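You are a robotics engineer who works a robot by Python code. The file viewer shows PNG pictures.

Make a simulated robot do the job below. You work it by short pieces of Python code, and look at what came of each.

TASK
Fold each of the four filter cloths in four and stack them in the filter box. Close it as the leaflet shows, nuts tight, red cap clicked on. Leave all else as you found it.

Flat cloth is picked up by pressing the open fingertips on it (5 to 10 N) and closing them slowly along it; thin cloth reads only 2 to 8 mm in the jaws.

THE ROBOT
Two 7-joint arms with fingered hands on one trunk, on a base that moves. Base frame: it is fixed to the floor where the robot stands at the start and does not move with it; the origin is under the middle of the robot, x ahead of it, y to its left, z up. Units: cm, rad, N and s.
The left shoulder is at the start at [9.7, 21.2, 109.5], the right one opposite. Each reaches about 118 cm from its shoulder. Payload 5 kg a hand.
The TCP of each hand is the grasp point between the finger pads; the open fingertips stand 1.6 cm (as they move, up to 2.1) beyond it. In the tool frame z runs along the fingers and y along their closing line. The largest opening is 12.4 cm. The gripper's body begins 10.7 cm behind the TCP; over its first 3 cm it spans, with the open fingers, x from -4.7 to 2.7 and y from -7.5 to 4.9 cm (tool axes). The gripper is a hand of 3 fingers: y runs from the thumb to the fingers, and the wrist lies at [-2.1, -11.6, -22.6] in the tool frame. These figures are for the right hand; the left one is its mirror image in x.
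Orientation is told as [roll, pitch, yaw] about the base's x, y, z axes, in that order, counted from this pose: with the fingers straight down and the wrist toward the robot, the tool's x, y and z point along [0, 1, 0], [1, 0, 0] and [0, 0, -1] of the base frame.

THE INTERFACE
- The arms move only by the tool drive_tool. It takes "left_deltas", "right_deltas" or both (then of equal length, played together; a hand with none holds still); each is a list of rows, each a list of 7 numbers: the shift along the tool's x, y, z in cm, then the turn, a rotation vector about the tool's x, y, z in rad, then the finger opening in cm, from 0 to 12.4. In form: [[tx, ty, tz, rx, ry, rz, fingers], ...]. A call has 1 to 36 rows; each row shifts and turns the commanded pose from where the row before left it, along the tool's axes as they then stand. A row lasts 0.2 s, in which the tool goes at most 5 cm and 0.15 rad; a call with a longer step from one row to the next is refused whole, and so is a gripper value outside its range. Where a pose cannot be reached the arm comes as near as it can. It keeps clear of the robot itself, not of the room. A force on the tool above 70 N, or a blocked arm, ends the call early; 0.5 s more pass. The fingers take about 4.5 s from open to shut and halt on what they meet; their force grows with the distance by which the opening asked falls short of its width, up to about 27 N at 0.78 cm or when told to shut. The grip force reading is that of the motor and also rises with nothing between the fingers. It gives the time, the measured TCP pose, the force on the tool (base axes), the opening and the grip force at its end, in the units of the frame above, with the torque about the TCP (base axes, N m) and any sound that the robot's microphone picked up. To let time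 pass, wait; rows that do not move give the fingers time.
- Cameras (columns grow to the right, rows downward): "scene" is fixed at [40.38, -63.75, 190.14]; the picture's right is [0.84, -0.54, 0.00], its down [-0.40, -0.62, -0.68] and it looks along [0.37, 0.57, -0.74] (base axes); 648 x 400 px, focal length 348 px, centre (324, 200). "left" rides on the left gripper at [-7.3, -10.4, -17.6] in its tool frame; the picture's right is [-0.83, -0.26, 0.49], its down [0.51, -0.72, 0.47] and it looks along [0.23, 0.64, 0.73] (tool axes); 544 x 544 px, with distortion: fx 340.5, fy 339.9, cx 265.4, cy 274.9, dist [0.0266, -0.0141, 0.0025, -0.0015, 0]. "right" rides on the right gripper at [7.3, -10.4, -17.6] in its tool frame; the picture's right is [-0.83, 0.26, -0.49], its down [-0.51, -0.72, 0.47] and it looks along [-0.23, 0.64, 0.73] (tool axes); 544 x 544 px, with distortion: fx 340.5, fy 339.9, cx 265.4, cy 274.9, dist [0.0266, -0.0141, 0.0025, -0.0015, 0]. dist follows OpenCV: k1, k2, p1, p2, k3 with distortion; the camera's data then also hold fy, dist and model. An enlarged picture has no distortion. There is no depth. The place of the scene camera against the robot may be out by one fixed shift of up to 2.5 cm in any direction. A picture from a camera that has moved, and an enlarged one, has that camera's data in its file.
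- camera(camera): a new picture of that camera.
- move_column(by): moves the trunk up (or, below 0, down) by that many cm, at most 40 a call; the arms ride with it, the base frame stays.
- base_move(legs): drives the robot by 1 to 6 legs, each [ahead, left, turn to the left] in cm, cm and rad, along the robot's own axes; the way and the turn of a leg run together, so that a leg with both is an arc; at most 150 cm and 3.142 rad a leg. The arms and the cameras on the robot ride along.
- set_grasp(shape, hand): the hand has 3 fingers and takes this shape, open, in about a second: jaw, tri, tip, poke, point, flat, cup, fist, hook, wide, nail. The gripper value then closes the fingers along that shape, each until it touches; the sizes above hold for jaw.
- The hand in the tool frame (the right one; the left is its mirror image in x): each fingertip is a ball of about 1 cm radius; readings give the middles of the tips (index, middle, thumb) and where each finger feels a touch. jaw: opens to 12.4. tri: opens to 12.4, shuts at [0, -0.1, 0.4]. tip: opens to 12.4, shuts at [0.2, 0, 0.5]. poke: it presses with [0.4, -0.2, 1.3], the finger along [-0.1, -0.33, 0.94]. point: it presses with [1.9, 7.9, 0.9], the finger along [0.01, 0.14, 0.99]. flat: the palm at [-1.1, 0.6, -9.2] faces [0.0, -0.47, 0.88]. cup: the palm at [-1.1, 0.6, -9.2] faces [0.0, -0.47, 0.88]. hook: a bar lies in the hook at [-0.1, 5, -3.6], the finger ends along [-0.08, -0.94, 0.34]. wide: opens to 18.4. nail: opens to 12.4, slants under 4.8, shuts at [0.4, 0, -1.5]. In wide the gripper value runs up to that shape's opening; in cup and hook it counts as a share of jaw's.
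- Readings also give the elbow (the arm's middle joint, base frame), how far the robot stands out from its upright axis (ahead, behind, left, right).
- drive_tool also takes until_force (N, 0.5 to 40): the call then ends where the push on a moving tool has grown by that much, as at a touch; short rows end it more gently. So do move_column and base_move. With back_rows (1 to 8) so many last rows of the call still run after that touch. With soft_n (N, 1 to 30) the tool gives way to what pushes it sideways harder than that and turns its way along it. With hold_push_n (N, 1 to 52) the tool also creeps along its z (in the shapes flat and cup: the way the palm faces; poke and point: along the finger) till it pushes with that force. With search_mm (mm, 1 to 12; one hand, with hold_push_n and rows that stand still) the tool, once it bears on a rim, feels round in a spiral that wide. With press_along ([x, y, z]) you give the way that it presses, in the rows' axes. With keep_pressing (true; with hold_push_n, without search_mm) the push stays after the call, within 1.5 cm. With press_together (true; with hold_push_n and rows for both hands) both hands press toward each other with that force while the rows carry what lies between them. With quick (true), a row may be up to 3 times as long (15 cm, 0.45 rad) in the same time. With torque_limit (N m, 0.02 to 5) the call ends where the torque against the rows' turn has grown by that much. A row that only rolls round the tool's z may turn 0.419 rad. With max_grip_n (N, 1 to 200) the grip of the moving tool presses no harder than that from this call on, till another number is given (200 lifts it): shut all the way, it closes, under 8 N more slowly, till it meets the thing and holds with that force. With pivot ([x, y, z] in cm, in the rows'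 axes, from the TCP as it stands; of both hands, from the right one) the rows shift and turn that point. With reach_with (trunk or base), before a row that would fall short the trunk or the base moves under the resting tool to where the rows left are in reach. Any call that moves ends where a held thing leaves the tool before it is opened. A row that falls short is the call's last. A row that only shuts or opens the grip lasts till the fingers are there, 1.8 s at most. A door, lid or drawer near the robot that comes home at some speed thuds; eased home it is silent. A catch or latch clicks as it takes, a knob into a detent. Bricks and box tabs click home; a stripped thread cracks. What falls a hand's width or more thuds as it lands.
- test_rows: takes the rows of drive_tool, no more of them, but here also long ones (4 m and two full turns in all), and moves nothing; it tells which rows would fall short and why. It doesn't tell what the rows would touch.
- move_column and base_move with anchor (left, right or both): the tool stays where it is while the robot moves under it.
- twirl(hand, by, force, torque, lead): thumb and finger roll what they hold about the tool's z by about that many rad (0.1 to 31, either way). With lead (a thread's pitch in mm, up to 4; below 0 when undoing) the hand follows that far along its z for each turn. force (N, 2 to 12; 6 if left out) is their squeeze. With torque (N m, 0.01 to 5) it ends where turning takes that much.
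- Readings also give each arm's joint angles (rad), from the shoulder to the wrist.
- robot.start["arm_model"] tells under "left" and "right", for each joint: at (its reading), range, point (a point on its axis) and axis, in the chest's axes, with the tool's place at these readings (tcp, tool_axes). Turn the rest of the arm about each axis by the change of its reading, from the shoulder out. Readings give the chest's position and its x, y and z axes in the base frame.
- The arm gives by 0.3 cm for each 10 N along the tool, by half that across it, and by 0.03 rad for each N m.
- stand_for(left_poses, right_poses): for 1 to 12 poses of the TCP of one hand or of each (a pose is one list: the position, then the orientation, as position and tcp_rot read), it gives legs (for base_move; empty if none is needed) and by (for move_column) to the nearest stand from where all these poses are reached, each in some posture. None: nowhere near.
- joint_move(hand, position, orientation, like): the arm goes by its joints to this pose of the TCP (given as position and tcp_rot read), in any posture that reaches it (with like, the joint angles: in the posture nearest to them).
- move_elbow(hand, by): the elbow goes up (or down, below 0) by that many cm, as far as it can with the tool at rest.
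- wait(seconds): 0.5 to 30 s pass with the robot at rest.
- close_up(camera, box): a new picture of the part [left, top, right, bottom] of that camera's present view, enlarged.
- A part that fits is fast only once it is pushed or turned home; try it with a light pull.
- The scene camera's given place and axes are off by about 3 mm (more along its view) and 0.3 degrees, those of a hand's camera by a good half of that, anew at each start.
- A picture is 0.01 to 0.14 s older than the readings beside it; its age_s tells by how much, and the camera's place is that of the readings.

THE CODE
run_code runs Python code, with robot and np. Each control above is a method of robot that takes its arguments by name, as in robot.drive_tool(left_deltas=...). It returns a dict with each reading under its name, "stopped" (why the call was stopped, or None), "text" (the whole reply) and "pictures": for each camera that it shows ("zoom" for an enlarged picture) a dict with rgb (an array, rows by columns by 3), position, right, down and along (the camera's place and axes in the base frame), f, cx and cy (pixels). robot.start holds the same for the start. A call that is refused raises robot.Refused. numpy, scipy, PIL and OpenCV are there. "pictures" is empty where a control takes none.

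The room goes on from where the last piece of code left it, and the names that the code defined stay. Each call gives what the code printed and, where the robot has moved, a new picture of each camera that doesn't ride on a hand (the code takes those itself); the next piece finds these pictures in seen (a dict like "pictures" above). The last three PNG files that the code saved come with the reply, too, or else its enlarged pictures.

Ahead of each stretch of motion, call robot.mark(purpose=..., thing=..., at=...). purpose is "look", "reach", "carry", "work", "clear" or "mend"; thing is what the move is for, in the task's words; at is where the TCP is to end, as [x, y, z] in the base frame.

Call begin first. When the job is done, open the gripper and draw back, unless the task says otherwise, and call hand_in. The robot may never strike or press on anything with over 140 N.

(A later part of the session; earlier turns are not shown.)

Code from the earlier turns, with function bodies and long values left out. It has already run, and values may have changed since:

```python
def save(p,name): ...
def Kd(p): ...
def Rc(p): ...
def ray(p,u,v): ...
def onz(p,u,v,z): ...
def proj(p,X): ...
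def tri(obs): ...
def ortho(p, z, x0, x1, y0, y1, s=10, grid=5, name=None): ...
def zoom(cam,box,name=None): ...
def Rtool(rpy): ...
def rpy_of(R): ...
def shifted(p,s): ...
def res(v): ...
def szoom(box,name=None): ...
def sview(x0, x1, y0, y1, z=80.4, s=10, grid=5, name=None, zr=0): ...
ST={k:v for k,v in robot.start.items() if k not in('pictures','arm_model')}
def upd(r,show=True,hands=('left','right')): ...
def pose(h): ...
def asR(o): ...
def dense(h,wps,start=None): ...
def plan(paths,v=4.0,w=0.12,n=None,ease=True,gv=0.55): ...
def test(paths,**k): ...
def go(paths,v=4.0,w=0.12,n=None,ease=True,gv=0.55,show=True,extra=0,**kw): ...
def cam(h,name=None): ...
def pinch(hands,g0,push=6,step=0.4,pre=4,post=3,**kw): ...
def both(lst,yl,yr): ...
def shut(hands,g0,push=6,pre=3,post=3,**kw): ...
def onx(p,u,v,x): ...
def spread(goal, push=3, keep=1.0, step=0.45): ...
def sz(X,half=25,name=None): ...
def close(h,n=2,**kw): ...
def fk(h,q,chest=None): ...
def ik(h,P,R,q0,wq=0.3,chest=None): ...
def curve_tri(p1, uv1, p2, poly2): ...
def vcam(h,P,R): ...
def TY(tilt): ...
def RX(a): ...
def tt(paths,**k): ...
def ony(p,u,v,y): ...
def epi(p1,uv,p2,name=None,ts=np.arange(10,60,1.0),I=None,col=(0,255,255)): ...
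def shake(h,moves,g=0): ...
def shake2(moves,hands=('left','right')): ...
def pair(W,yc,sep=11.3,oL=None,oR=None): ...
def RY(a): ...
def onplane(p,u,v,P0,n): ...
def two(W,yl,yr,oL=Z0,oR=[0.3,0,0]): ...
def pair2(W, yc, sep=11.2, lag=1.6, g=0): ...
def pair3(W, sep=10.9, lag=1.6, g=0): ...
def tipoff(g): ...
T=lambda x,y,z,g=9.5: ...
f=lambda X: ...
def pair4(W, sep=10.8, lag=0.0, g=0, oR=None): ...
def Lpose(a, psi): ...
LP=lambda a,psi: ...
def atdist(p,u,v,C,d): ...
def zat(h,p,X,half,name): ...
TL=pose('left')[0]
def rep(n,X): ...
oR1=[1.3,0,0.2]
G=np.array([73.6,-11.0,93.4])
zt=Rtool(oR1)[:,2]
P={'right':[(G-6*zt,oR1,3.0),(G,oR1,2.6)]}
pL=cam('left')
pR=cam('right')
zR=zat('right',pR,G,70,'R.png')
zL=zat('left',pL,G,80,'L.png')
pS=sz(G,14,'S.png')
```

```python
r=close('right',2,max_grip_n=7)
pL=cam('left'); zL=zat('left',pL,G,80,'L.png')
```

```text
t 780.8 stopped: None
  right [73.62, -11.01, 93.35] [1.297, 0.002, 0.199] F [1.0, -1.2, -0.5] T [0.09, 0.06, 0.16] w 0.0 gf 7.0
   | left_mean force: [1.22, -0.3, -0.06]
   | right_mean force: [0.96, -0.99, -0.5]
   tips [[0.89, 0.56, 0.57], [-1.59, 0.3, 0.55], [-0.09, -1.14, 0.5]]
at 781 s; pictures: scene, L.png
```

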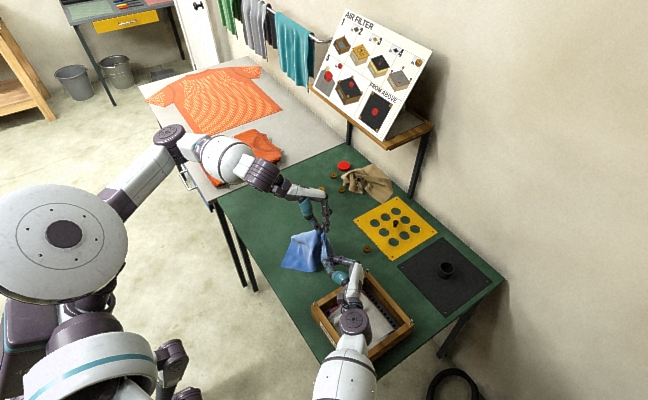

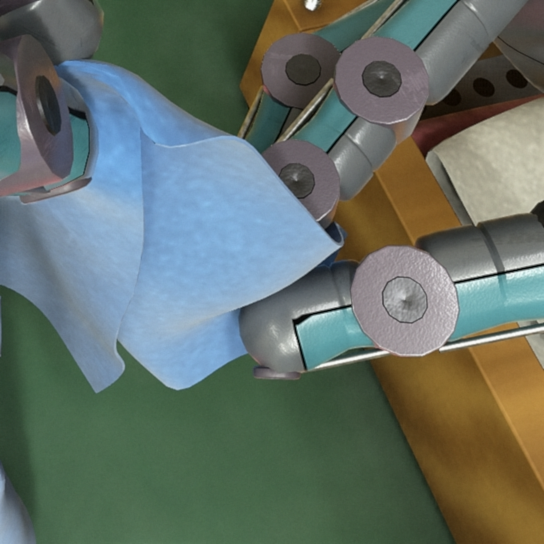

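```python
robot.mark(purpose='mend',thing='blue filter cloth',at=[70,-6,119])
PR0=pose('right')[0]
P={'left':[([75.7,-4.3,102.2],[-0.6,0,0],2.0),([75,1,106],[-0.8,0,0],2.5),([72,8,108],[-1.15,0,0],2.5),([70,9,109],[-1.35,0,0],2.5)],
   'right':[(PR0,oR1,0),([73.4,-10.8,96],oR1,0),([71.5,-8,110],[1.25,0,0.1],0),([70,-6,119],[1.2,0,0],0)]}
if tt(P): r=go(P,extra=2)
pL=cam('left','L.png'); pR=cam('right','R.png')
pS=sz([70,-4,100],45,'S.png')
```

```text
13 every row is in reach
t 784.6 stopped: None
  left [69.96, 8.91, 109.04] [-1.346, 0.002, 0.002] F [1.2, -0.4, 0.2] T [0.07, 0.07, -0.17] w 2.58 gf 0.0
  right [70.0, -6.07, 118.97] [1.201, 0.0, 0.0] F [1.4, -0.9, -0.5] T [0.05, 0.08, 0.24] w 0.0 gf 6.8
   | left_mean force: [1.32, -0.32, 0.57]
   | right_mean force: [1.35, -1.33, -0.51]
at 785 s; pictures: scene, L.png, R.png, S.png
```

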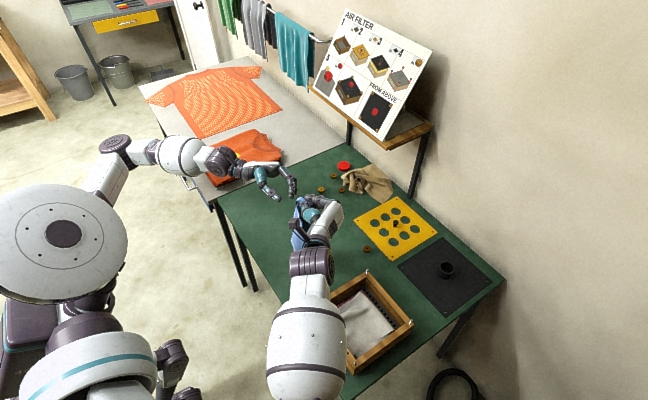

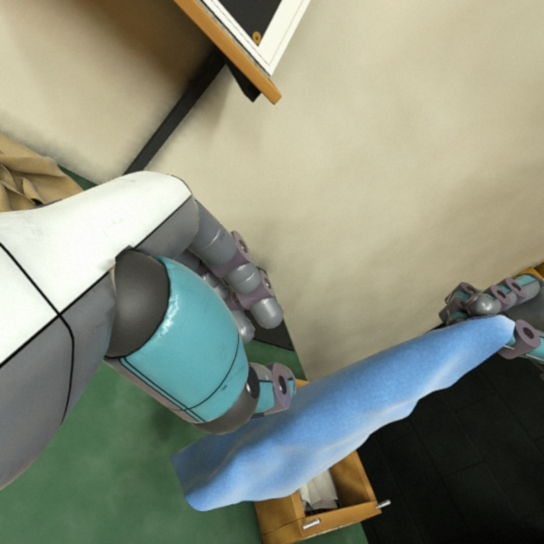

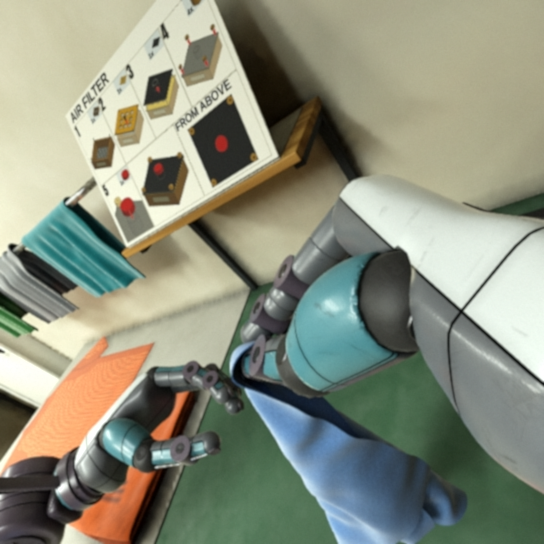

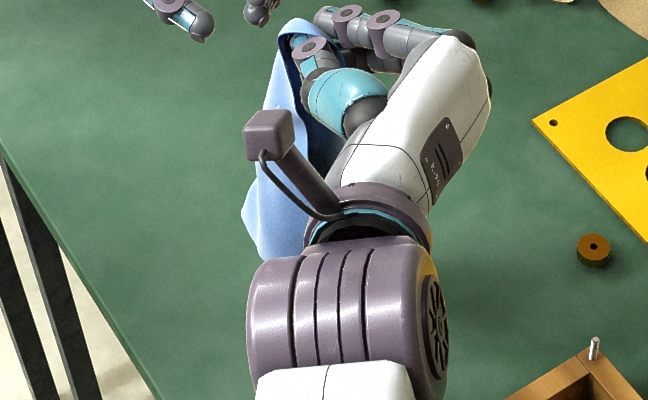

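```python
zL=zoom('left',[160,200,544,544],'L.png')
zR=zoom('right',[210,310,480,544],'R.png')
pS=sz([68,-4,105],28,'S.png')
```

```text
at 788 s; pictures: L.png, R.png, S.png
```

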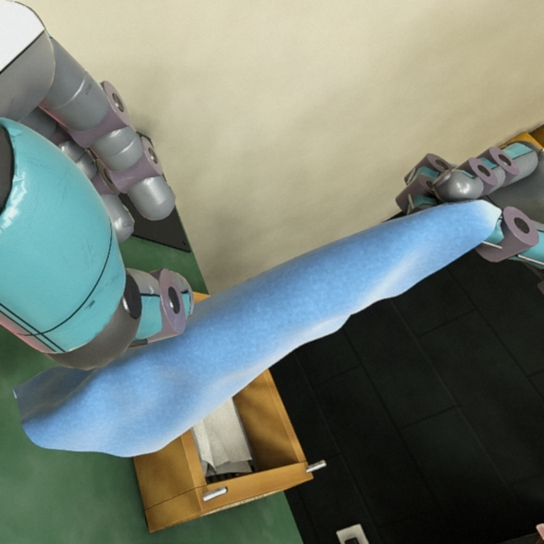

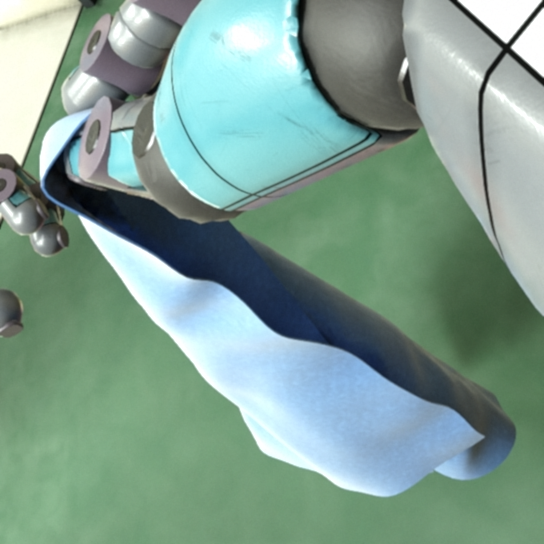

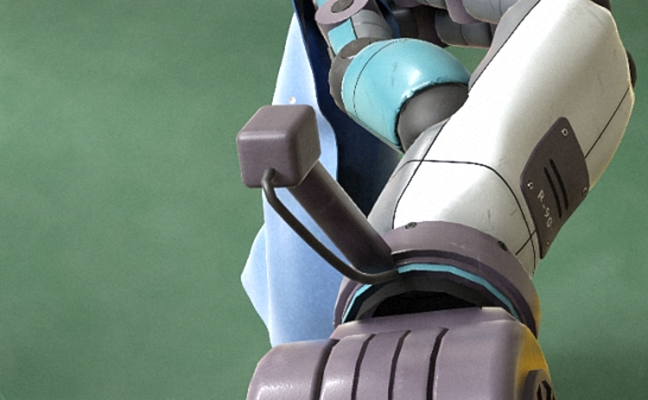

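```python
robot.mark(purpose='mend',thing='blue filter cloth',at=[70,-8,118])
P={'right':[([70,-8,118],[0.1,0,-0.3],0)]}
if tt(P): r=go(P,extra=2)
pL=cam('left'); pR=cam('right','R.png')
zL=zoom('left',[160,200,544,544],'L.png')
pS=sz([70,-6,100],40,'S.png')
```

```text
11 every row is in reach
t 791.3 stopped: None
  right [69.93, -7.92, 118.12] [0.102, 0.0, -0.297] F [-0.2, 0.1, 0.1] T [-0.05, 0.04, -0.03] w 0.0 gf 6.5
   | left_mean force: [1.14, -0.53, 0.3]
   | right_mean force: [-0.09, -0.22, -0.07]
at 792 s; pictures: scene, R.png, L.png, S.png
```

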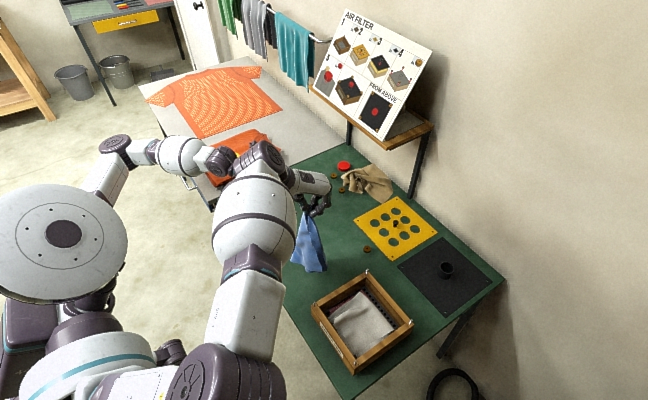

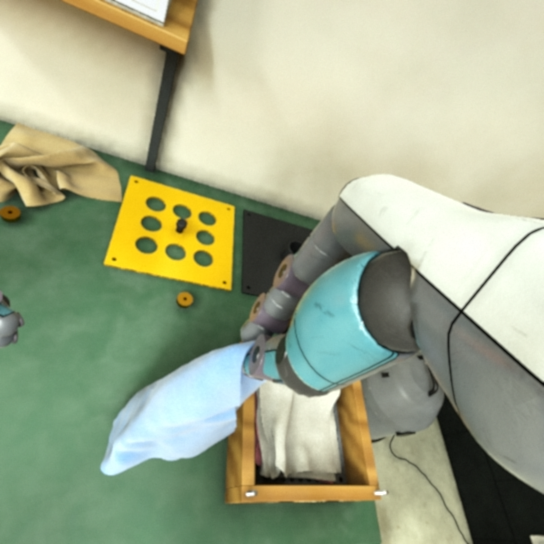

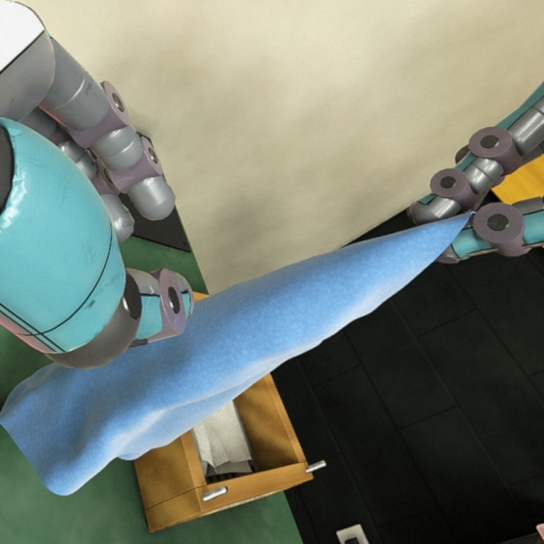

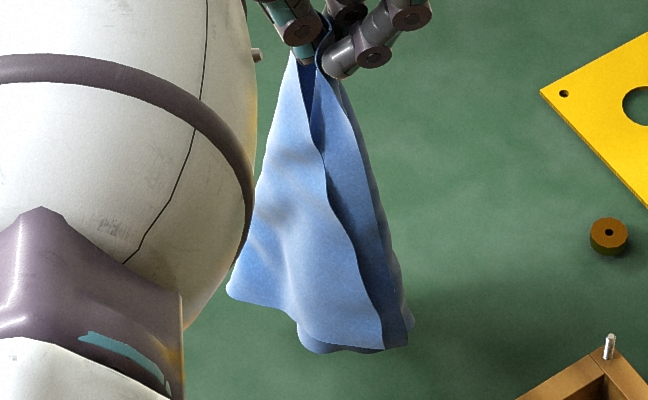

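```python
P={'right':[([70,-7,122],[0.1,0,-0.3],0)]}
if tt(P):
    r=go(P,show=False)
    r=shake2([[6,0,0],[0,0,0],[-10,0,0],[-2,0,0],[10,0,0],[4,0,0],[-8,0,0],[0,0,0]],('right',))
    robot.wait(seconds=1.0)
pL=cam('left'); pR=cam('right','R.png')
zL=zoom('left',[160,200,544,544],'L.png')
pS=sz([70,-6,104],42,'S.png')
```

```text
1 every row is in reach
t 796.9 stopped: None
  right [70.05, -7.06, 121.9] [0.101, 0.0, -0.299] F [0.1, -0.6, 0.5] T [0.05, 0.12, 0.03] w 0.0 gf 7.3
at 799 s; pictures: scene, R.png, L.png, S.png
```

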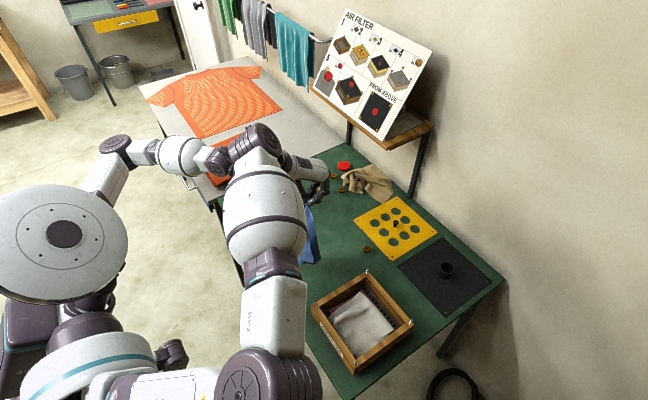

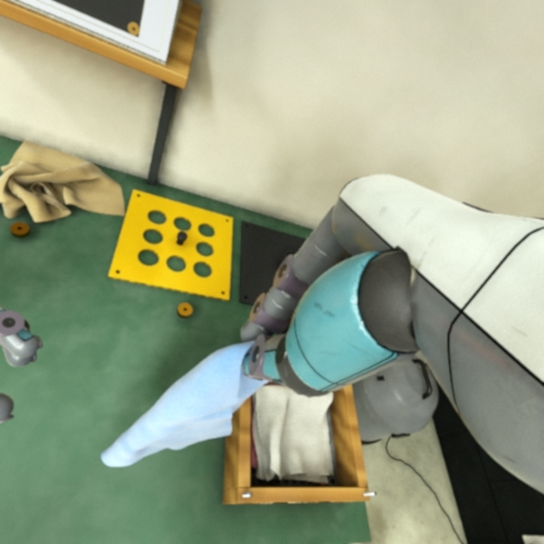

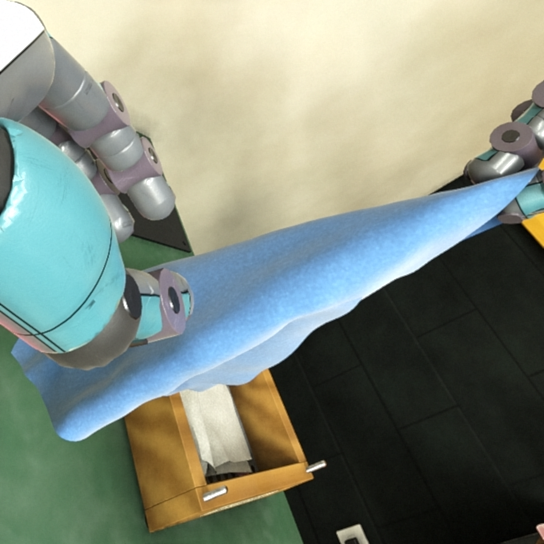

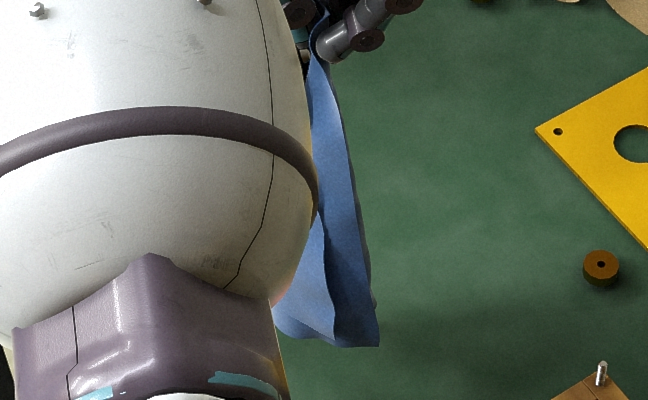

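```python
for z in (122,118,114):
  for ya in (1.8,2.1,2.4,2.7):
    P={'right':[([70,-7,(122+z)/2],[0.1,0,ya/2],0),([70,-7,z],[0.1,0,ya],0)]}
    print(z,ya,end=' '); tt(P)
r0=robot.wait.__name__ if False else None
print({k:v for k,v in ST.items() if 'elbow' in k or 'chest' in k or 'joint' in k})
```

```text
122 1.8 19 every row is in reach
122 2.1 22 right hand would fall short: row 20, 21 (row 20: joint 2 at its end (1 is at the shoulder); short by 0.1 cm and 0.052 rad; another posture of the arm reaches the last pose; with reach_with the robot looks for a place from which the rows are in reach)
122 2.4 24 right hand would fall short: row 20, 21, 22, 23 (row 20: joint 2 at its end (1 is at the shoulder); short by 0.1 cm and 0.122 rad; another posture of the arm reaches the last pose; with reach_with the robot looks for a place from which the rows are in reach)
122 2.7 27 right hand would fall short: row 20, 21, 22, 23, 24, 25, 26 (row 20: joint 2 at its end (1 is at the shoulder); short by 0.1 cm and 0.07 rad; another posture of the arm reaches the last pose; with reach_with the robot looks for a place from which the rows are 
118 1.8 19 every row is in reach
118 2.1 22 every row is in reach
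118 2.4 24 right hand would fall short: row 21, 22, 23 (row 21: joint 2 at its end (1 is at the shoulder); short by 0.2 cm and 0.122 rad; another posture of the arm reaches the last pose; with reach_with the robot looks for a place from which the rows are in reach)
118 2.7 27 right hand would fall short: row 21, 22, 23, 24, 25, 26 (row 21: joint 2 at its end (1 is at the shoulder); short by 0.2 cm and 0.105 rad; another posture of the arm reaches the last pose; with reach_with the robot looks for a place from which the rows are in 
114 1.8 19 every row is in reach
114 2.1 22 every row is in reach
114 2.4 24 right hand would fall short: row 21, 22, 23 (row 21: joint 2 at its end (1 is at the shoulder); short by 0.2 cm and 0.052 rad; another posture of the arm reaches the last pose; with reach_with the robot looks for a place from which the rows are in reach)
114 2.7 27 right hand would fall short: row 22, 23, 24, 25, 26 (row 22: joint 2 at its end (1 is at the shoulder); short by 0.3 cm and 0.105 rad; another posture of the arm reaches the last pose; with reach_with the robot looks for a place from which the rows are in reac
{'left_joint angles': [1.923, 1.199, -1.185, 2.162, 1.466, -0.346, 1.531], 'left_elbow': [29.91, 64.61, 104.9], 'right_joint angles': [-0.209, 2.485, 1.438, 1.862, 1.581, -1.569, 1.499], 'right_elbow': [39.82, -47.5, 135.72], 'chest position': [8.21, -0.01, 110.35], 'chest axes': [[0.81, 0.0002, -0.5864], [-0.0001, 1.0, 0.0002], [0.5864, -0.0001, 0.81]], "left joints allow a turn about the tool's z of": [0.175, -2.618], "right joints allow a turn about the tool's z of": [0.175, -2.443]}
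at 803 s; pictures: scene
```

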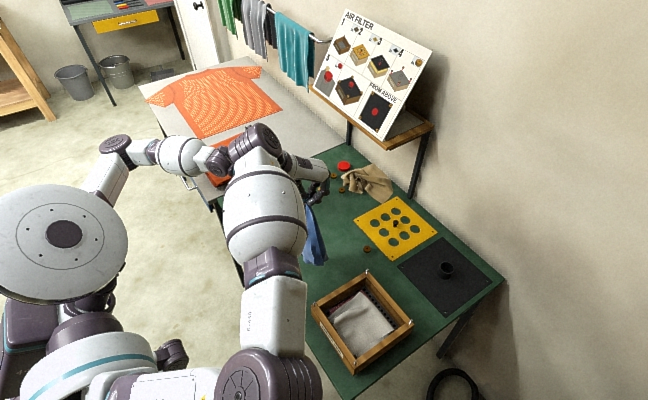

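```python
ok=False
for pp in (-0.2,-0.35):
    Rg=RY(pp)@Rtool([0.1,0,2.15])
    P={'right':[([70,-7,121.5],[0.1,0,0.95],0),([70,-7,120.5],Rg,0)]}
    if tt(P): ok=True;break
if ok:
    robot.mark(purpose='mend',thing='blue filter cloth',at=[70,-7,120.5])
    r=go(P,w=0.14,extra=3)
    robot.wait(seconds=1.0)
    pL=cam('left'); pR=cam('right','R.png')
    zL=zoom('left',[160,200,544,544],'L.png')
    pS=sz([70,-6,104],42,'S.png')
```

```text
23 every row is in reach
t 809.8 stopped: None
  right [69.94, -6.99, 120.58] [-0.068, 0.11, 2.14] F [0.0, 0.0, -0.1] T [-0.05, 0.04, -0.01] w 0.0 gf 6.9
   | left_mean force: [1.13, -0.31, 0.42]
   | right_mean force: [0.07, 0.28, 0.02]
at 812 s; pictures: scene, R.png, L.png, S.png
```

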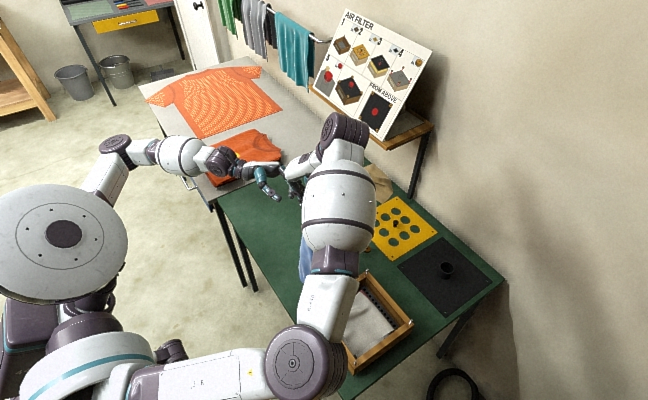

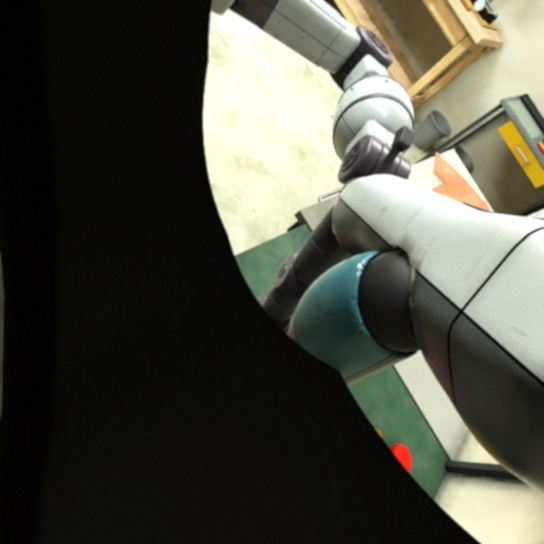

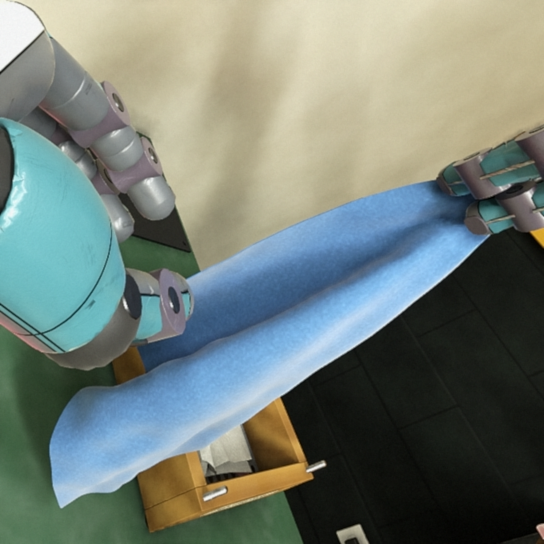

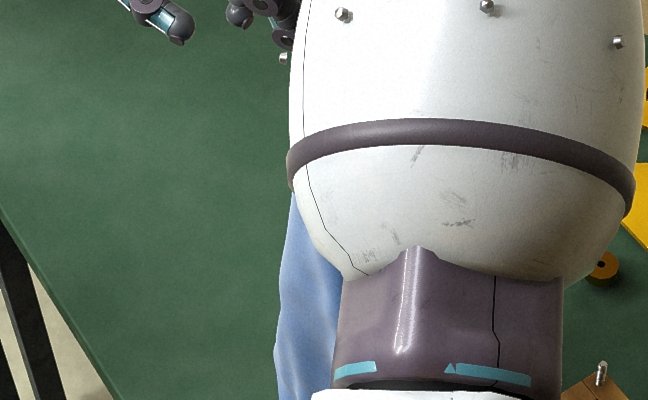

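```python
z1=zoom('left',[380,290,544,454],'L.png')
z2=zoom('left',[180,360,364,544],'R.png')
pS=sz([68,-6,92],30,'S.png')
pL=cam('left'); print(pL['position'],pL['right'],pL['down'],pL['along'])
```

```text
[ 59.54  24.53 120.08] [-0.26 -0.67  0.7 ] [-0.72 -0.35 -0.6 ] [ 0.64 -0.66 -0.39]
at 815 s; pictures: L.png, R.png, S.png
```

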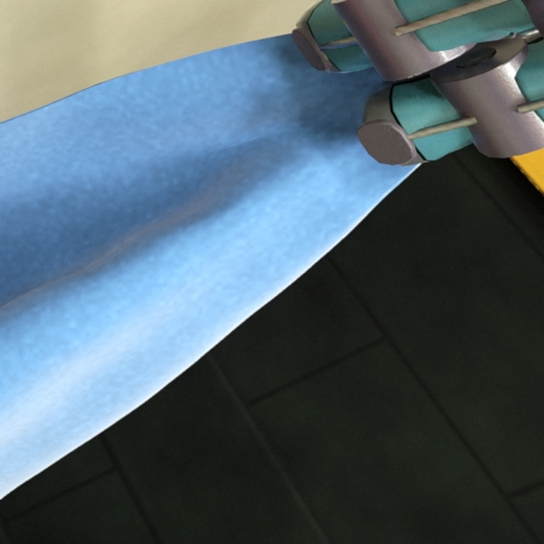

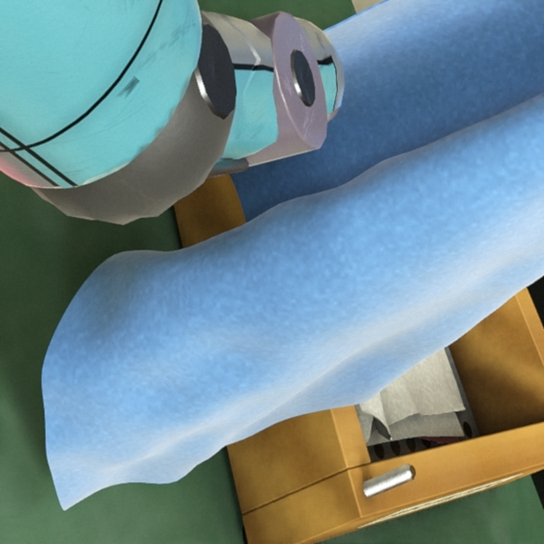

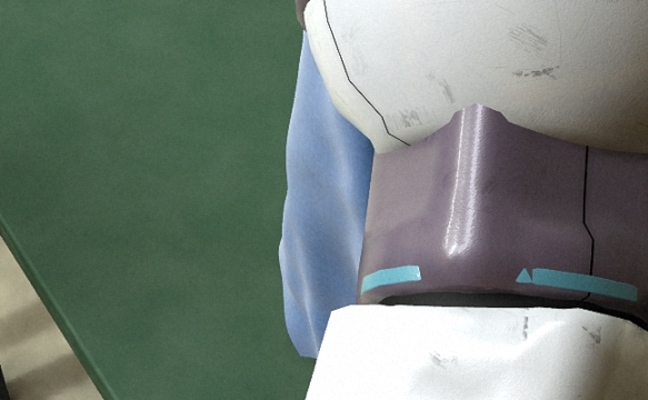

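```python
PR,RR=pose('right'); n=RR[:,1].copy(); n[2]=0; n/=np.linalg.norm(n)
for uv in [(435,181),(380,192),(330,210),(280,232),(240,255),(200,272)]:
    print(onplane(zL,*uv,PR,n))
for ya in (-0.6,-0.8,-1.0):
    o=[-1.35,0,ya]; zt=Rtool(o)[:,2]; G=np.array([72.5,-5.5,109])
    P={'left':[(G-7*zt,o,2.5),(G,o,2.0),(G+[1,0,-15],o,0.7)]}
    print(ya,end=' ');tt(P)
```

```text
[ 71.75  -5.83 119.31]
[ 72.69  -5.23 116.55]
[ 73.28  -4.86 113.49]
[ 73.74  -4.56 109.98]
[ 73.89  -4.46 106.68]
[ 74.35  -4.17 103.37]
-0.6 13 every row is in reach
-0.8 15 every row is in reach
-1.0 16 every row is in reach
at 818 s; pictures: scene
```

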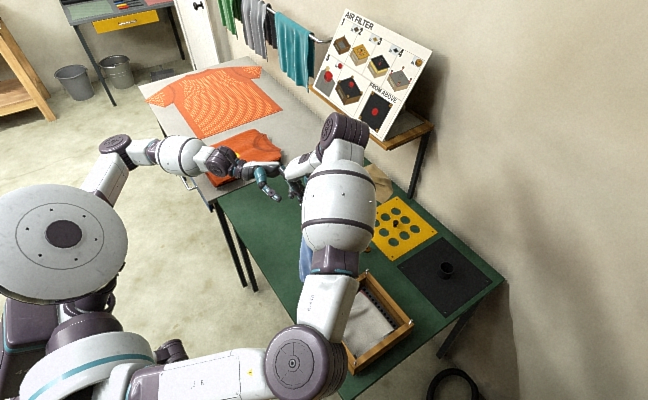

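```python
oL1=[-1.35,0,-0.85]; zt=Rtool(oL1)[:,2]; G=np.array([72.5,-5.3,109.])
robot.mark(purpose='reach',thing='blue filter cloth edge',at=list(G))
zL0=zL
P={'left':[(G-8*zt,oL1,2.5)]}
if tt(P): r=go(P,extra=1)
pL=cam('left','R.png')
zL=zoom('left',[160,200,544,544],'L.png')
```

```text
9 every row is in reach
t 820.2 stopped: None
  left [78.41, -0.11, 110.82] [-1.351, 0.002, -0.85] F [1.3, -0.3, 0.4] T [0.09, 0.02, -0.26] w 2.58 gf 0.0
at 821 s; pictures: scene, R.png, L.png
```

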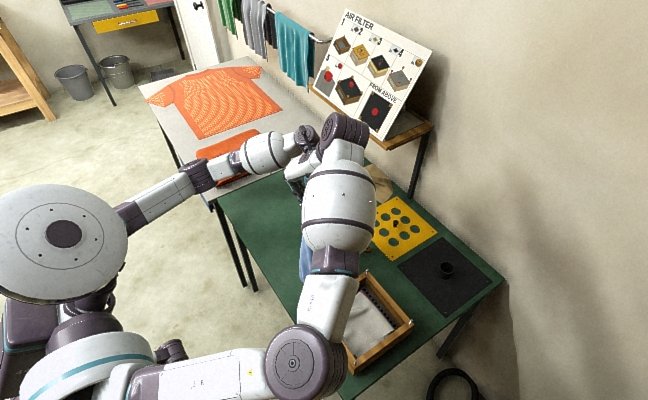

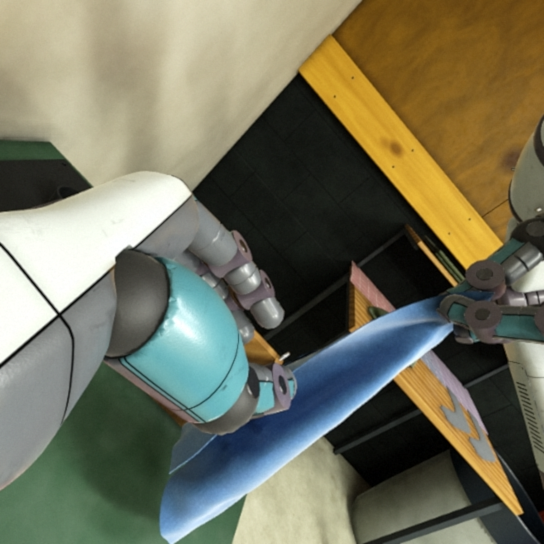

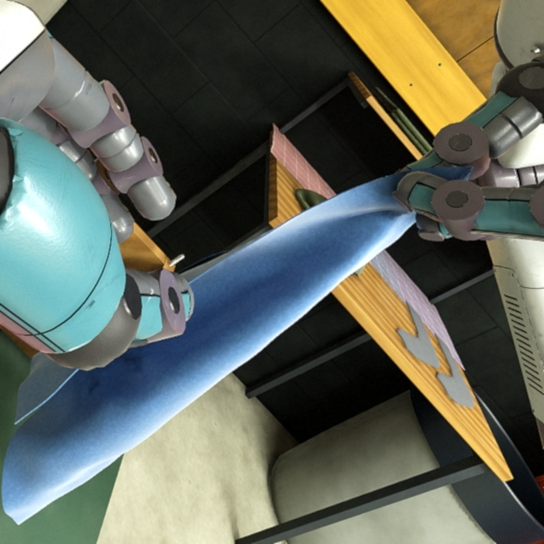

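```python
z3=zoom('left',[270,280,450,460],'L.png')
z4=zoom('left',[140,400,284,544],'R.png')
poly0=[(435,181),(380,192),(330,210),(280,232),(240,255),(200,272)]
poly1=[(400,174),(350,189),(310,208),(270,229),(230,255),(195,280)]
for uv in poly0[1:]:
    print(uv,curve_tri(zL0,uv,zL,poly1))
```

```text
(380, 192) (array([ 73.2,  -6.4, 116.4]), 0.01, array([322., 202.]))
(330, 210) (array([ 73.7,  -5.8, 113.3]), 0.0, array([267., 231.]))
(280, 232) (array([ 74. ,  -5.1, 109.8]), 0.0, array([212., 268.]))
(240, 255) (array([ 73.9,  -5.1, 107.4]), 0.92, array([195., 280.]))
(200, 272) (array([ 73.8,  -4.3, 106.1]), 2.43, array([195., 280.]))
at 823 s; pictures: L.png, R.png
```

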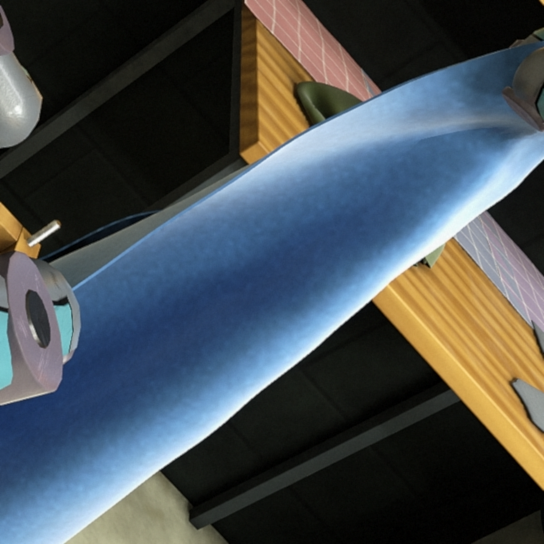

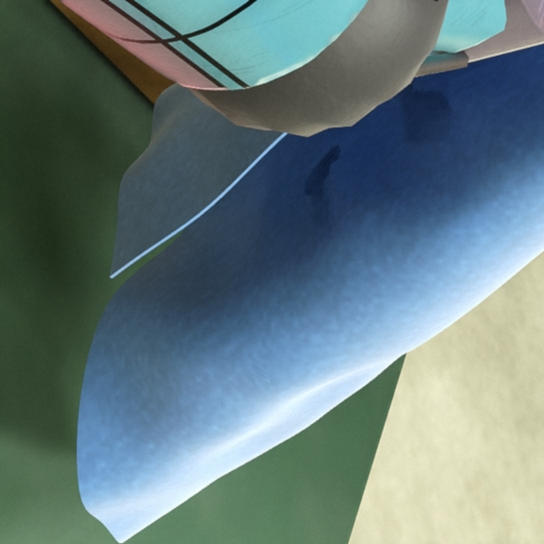

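```python
oL1=[-1.35,0,-0.6]; zt=Rtool(oL1)[:,2]; G=np.array([73.2,-6.3,110.7])
robot.mark(purpose='reach',thing='blue filter cloth edge',at=list(G))
P={'left':[(G-4*zt,oL1,2.3),(G,oL1,1.8)]}
if tt(P,v=2): r=go(P,v=2,extra=1)
pL=cam('left','R.png')
zL=zoom('left',[200,270,400,470],'L.png')
```

```text
6 every row is in reach
t 825.3 stopped: None
  left [73.17, -6.36, 110.59] [-1.347, -0.002, -0.604] F [1.0, 0.0, -0.1] T [0.02, 0.05, -0.19] w 2.05 gf 7.1
at 826 s; pictures: scene, R.png, L.png
```

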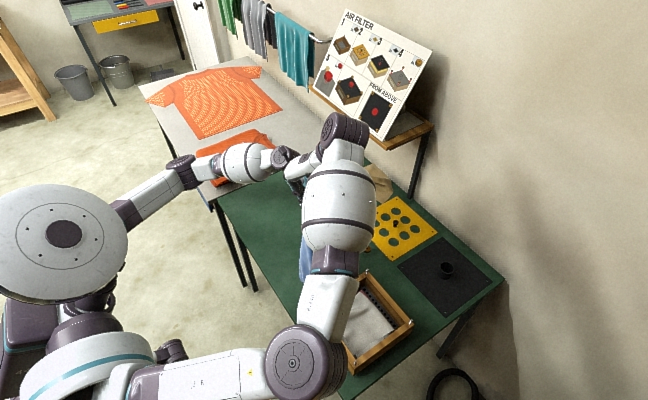

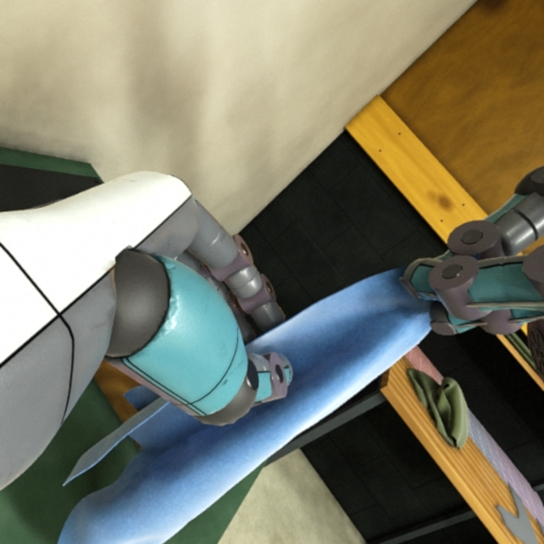

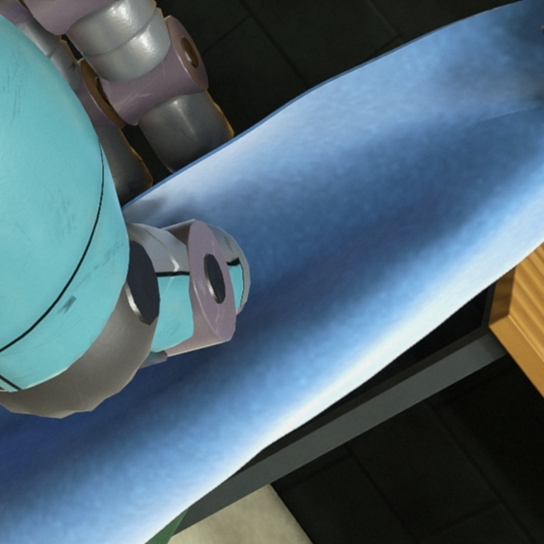

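```python
D,e=tri([(z4,111,277),(pL,63,485)]); print(D,e,np.linalg.norm(D-pose('right')[0]))
PR=pose('right')[0]; G=pose('left')[0]
E0=np.array([73.9,-5.3,110.7]); u=(D-E0)/np.linalg.norm(D-E0)
oL2=[-1.45,0,-0.45]; zt2=Rtool(oL2)[:,2]
G2=D-2.8*u+1.4*zt2; print(G2,np.linalg.norm(G2-PR))
P={'left':[(G,oL1,0.7),(G2,oL2,0.7)]}
robot.mark(purpose='work',thing='blue filter cloth edge',at=list(G2))
if np.linalg.norm(G2-PR)<27 and tt(P,v=2): r=go(P,v=2,extra=1)
pL=cam('left','R.png')
zL=zoom('left',[170,270,390,490],'L.png')
```

```text
[73.93 -1.81 94.16] [0.08, 0.08] 27.205417791315078
[73.32 -3.64 96.73] 24.306642110822963
11 every row is in reach
t 828.8 stopped: None
  left [73.29, -3.7, 96.76] [-1.449, 0.0, -0.447] F [1.3, -0.4, 0.1] T [0.06, 0.03, -0.26] w 0.65 gf 0.0
at 829 s; pictures: scene, R.png, L.png
```

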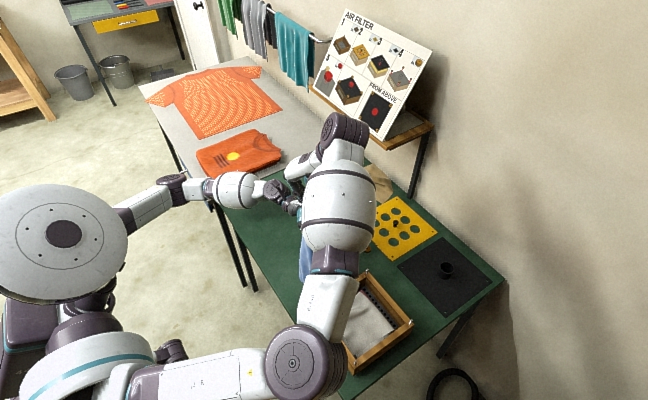

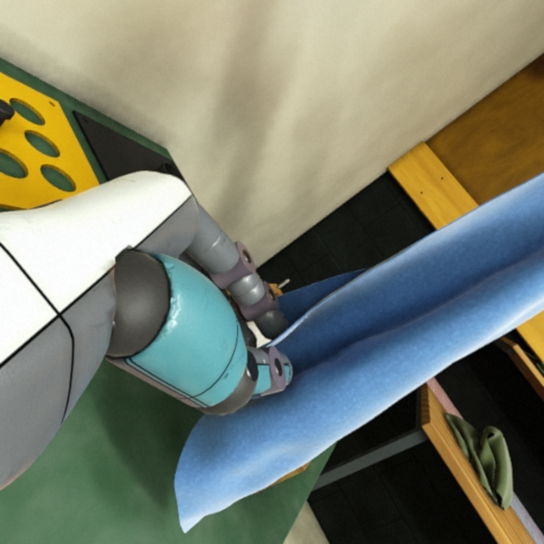

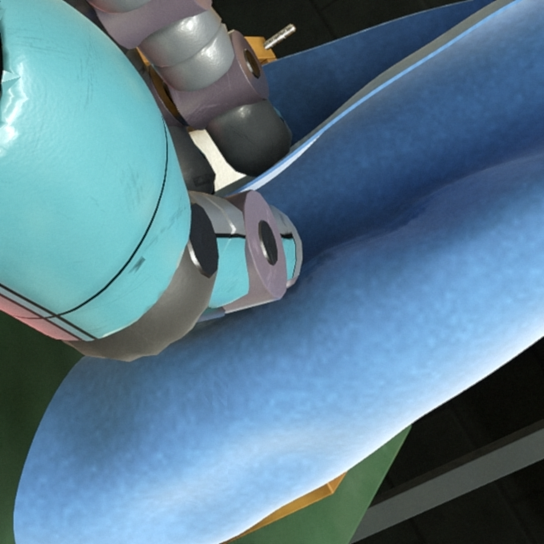

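```python
PL,RL=pose('left')
print(ST.get('left_fingertips'))
for uv in [(400,75),(350,108),(300,152),(270,175),(250,186),(222,190)]:
    print(uv,[ (RL.T@(onplane(zL,*uv,PL+RL[:,1]*yy,RL[:,1])-PL)).round(1) for yy in (-0.3,0.3)])
z5=zoom('left',[235,315,305,385],'L.png')
```

```text
[[-0.91, 1.2, 0.54], [1.53, 1.48, 0.4], [0.01, -1.44, 0.38]]
(400, 75) [array([-5.2, -0.3, -1.5]), array([-5.1,  0.3, -0.5])]
(350, 108) [array([-3.8, -0.3, -1.3]), array([-3.6,  0.3, -0.3])]
(300, 152) [array([-2.1, -0.3, -0.7]), array([-1.8,  0.3,  0.3])]
(270, 175) [array([-1.1, -0.3, -0.4]), array([-0.8,  0.3,  0.6])]
(250, 186) [array([-0.6, -0.3, -0.4]), array([-0.2,  0.3,  0.6])]
(222, 190) [array([-0. , -0.3, -0.9]), array([0.4, 0.3, 0.1])]
at 832 s; pictures: L.png
```

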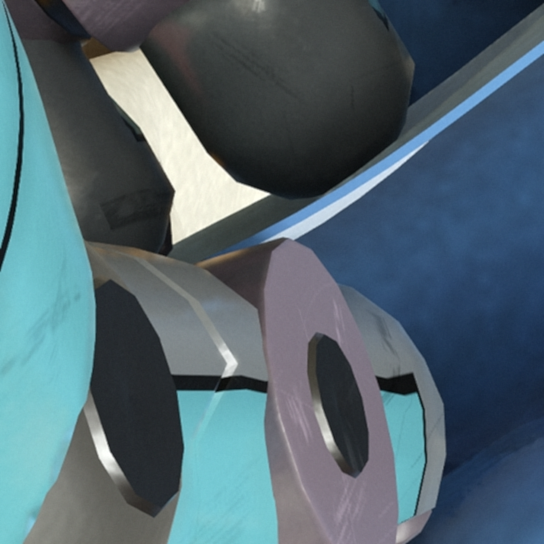

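```python
G3=PL+0.8*RL[:,2]+np.array([0,0,-0.4])
r=go({'left':[(G3,oL2,0.7)]},v=1,show=False)
r=close('left',2,max_grip_n=7)
z5=zoom('left',[205,295,345,435],'L.png')
print(np.linalg.norm(pose('left')[0]-pose('right')[0]))
```

```text
t 835.9 stopped: None
  left [72.99, -4.35, 96.23] [-1.449, 0.0, -0.447] F [0.7, -0.1, 0.0] T [0.02, 0.03, -0.14] w 0.0 gf 6.7
   | left_mean force: [0.8, -0.07, -0.11]
   | right_mean force: [-0.13, 0.14, 0.03]
   tips [[-0.91, 0.65, 0.66], [1.51, 0.37, 0.49], [0.13, -0.86, 0.49]]
24.671540284303276
at 836 s; pictures: scene, L.png
```

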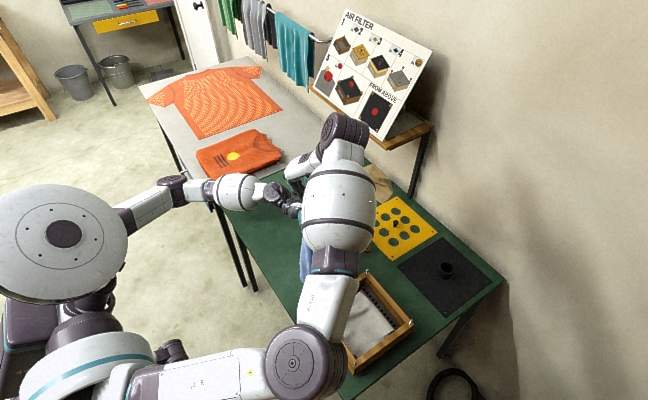

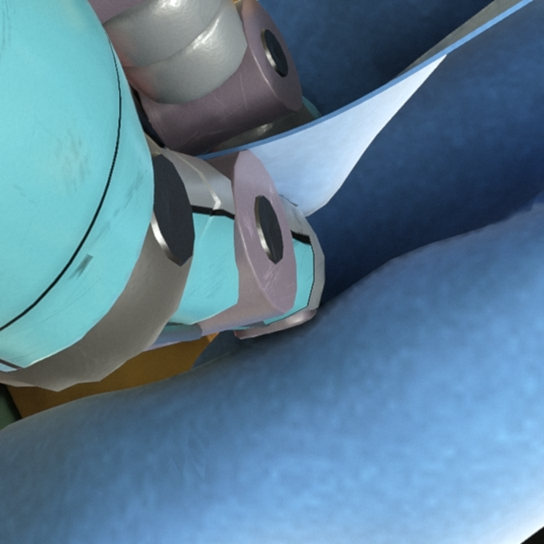

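```python
def Rr(t,ya,p=0): return RY(p)@RX(t)@Rtool([0,0,ya])
print(Rr(0.5,1.57).round(2))
def rel(PR_,th,rad=24.3,dx=0): return np.array(PR_)+[dx,rad*np.sin(th),-rad*np.cos(th)]
Rs=[[73,-5.5,120],[77,-3.5,117.5],[81,-2,114.5],[84,-1,112]]
Ls=[rel(Rs[0],0.45,24.3,2),rel(Rs[1],0.85,24.3,1),rel(Rs[2],1.25),rel(Rs[3],1.571,24.0)]
P={'right':[(Rs[0],Rr(0.1,2.1,-0.2),0),(Rs[1],Rr(0.25,2.0,-0.15),0),(Rs[2],Rr(0.4,1.9,-0.1),0),(Rs[3],Rr(0.5,1.8,-0.1),0)],
   'left':[(Ls[0],[-1.15,0,-0.35],0),(Ls[1],[-0.8,0,-0.2],0),(Ls[2],[-0.45,0,-0.1],0),(Ls[3],[-0.2,0,0],0)]}
ok=tt(P)
W=[(84,112,0),(82,107.5,-.1),(77,104,-.25),(72,99.5,-.35),(67,95,-.4),(65,93.3,-.3),(69,92.5,0.1),(73,90,.4),(76.5,86,.6),(78,83,.7)]
def drape(W,yl=23.0,yr=-1.0,t=0.5,ya=1.7,kr=0.4):
    return {'left':[([x,yl,z],RY(p)@Rtool([-0.2,0,0]),0) for x,z,p in W],'right':[([x,yr,z],Rr(t,ya,p*kr),0) for x,z,p in W]}
Q=drape(W[1:])
print(tt({h:P[h]+Q[h] for h in P},v=8,w=0.14))
```

```text
[[-1.    0.    0.  ]
 [ 0.    0.88  0.48]
 [ 0.    0.48 -0.88]]
13 every row is in reach
39 every row is in reach
True
at 839 s; pictures: scene
```

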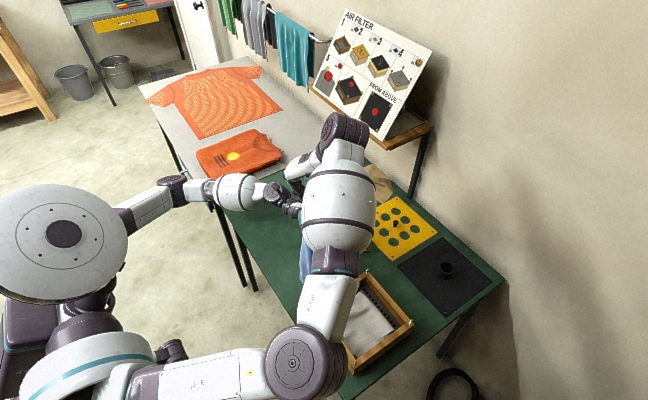

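```python
robot.mark(purpose='work',thing='blue filter cloth: spread',at=[84,23,112])
r=go(P,v=3.5,extra=3)
pL=cam('left','L.png'); pR=cam('right','R.png')
pS=sz([84,10,97],45,'S.png')
```

```text
t 842.2 stopped: None
  right [84.0, -1.04, 111.98] [-0.232, -0.457, 1.874] F [0.5, -0.2, -0.1] T [0.0, 0.1, 0.03] w 0.0 gf 6.9
  left [84.01, 22.97, 111.97] [-0.201, 0.002, -0.002] F [1.0, 0.0, 0.4] T [0.02, 0.19, -0.08] w 0.0 gf 6.6
   | left_mean force: [1.09, 0.04, -0.07]
   | right_mean force: [0.64, -0.23, 0.03]
at 843 s; pictures: scene, L.png, R.png, S.png
```

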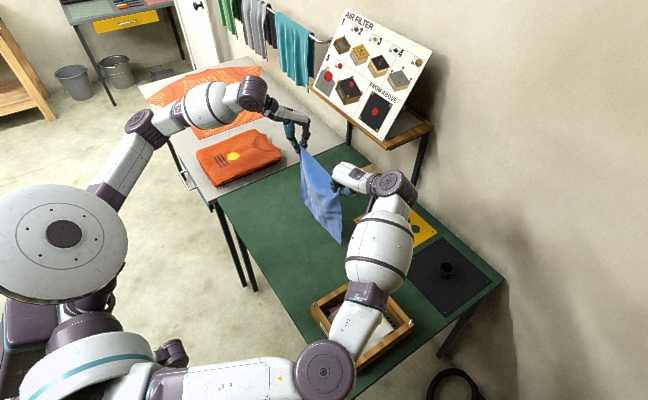

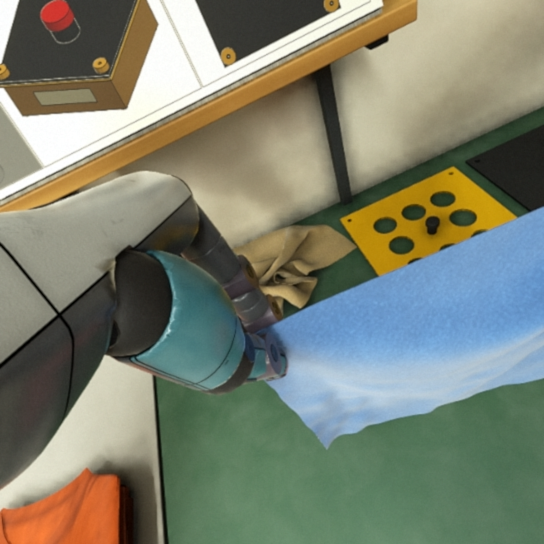

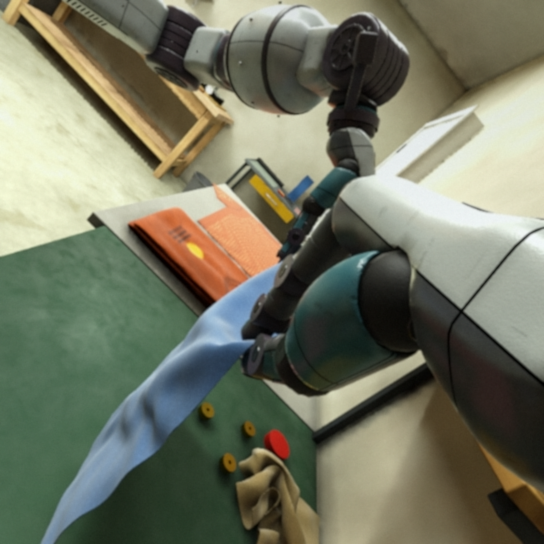

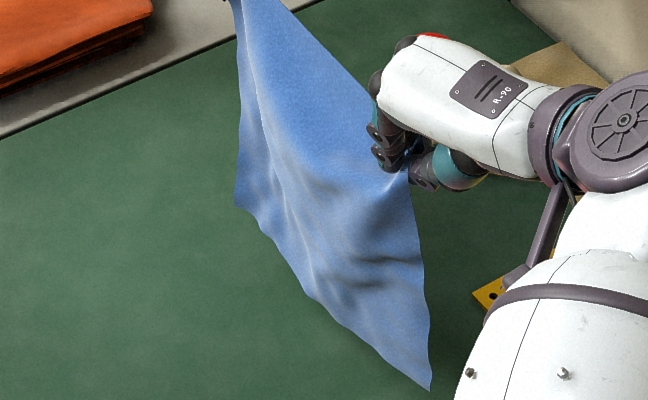

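```python
print('C',tri([(pL,327,449),(pS,235,205)]))
print('A',tri([(pR,44,546),(pS,430,391)]), onx(pS,430,391,84))
zR=zoom('right',[0,400,144,544],'R.png')
```

```text
C (array([83.16, 24.69, 84.02]), [0.02, 0.02])
A (array([85.39, -2.69, 85.76]), [0.59, 0.59]) [84.   -5.15 88.96]
at 845 s; pictures: R.png
```

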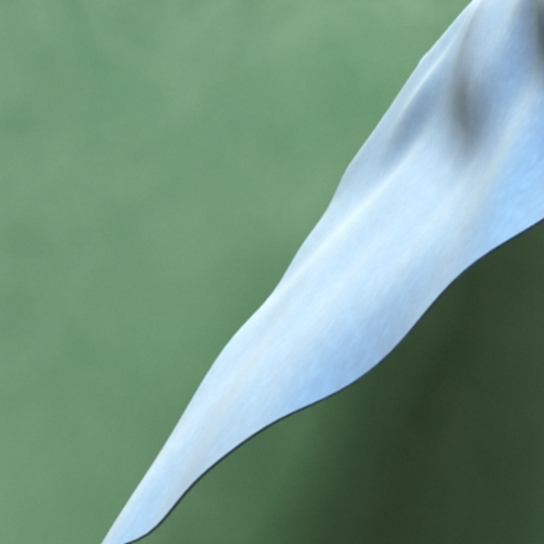

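```python
robot.mark(purpose='work',thing='blue filter cloth: first fold',at=[66,23.2,93.6])
W=[(82.5,108,-.1),(77.5,104.2,-.25),(72,99.3,-.3),(68,95.5,-.3),(66,93.6,-.2)]
r=go(drape(W,23.2,-1.2,ya=1.75),v=2.8,extra=2)
pL=cam('left','L.png'); pR=cam('right','R.png')
pS=sz([76,10,85],40,'S.png')
```

```text
t 848.2 stopped: None
  left [66.02, 23.14, 93.55] [-0.199, -0.199, 0.0] F [0.9, -0.8, -0.1] T [0.03, 0.12, -0.04] w 0.0 gf 7.1
  right [65.89, -1.26, 93.62] [-0.18, -0.473, 1.817] F [0.6, 0.2, 0.1] T [0.01, 0.1, 0.06] w 0.0 gf 7.2
   | left_mean force: [0.84, -0.58, -0.4]
   | right_mean force: [0.36, 0.16, -0.23]
at 848 s; pictures: scene, L.png, R.png, S.png
```

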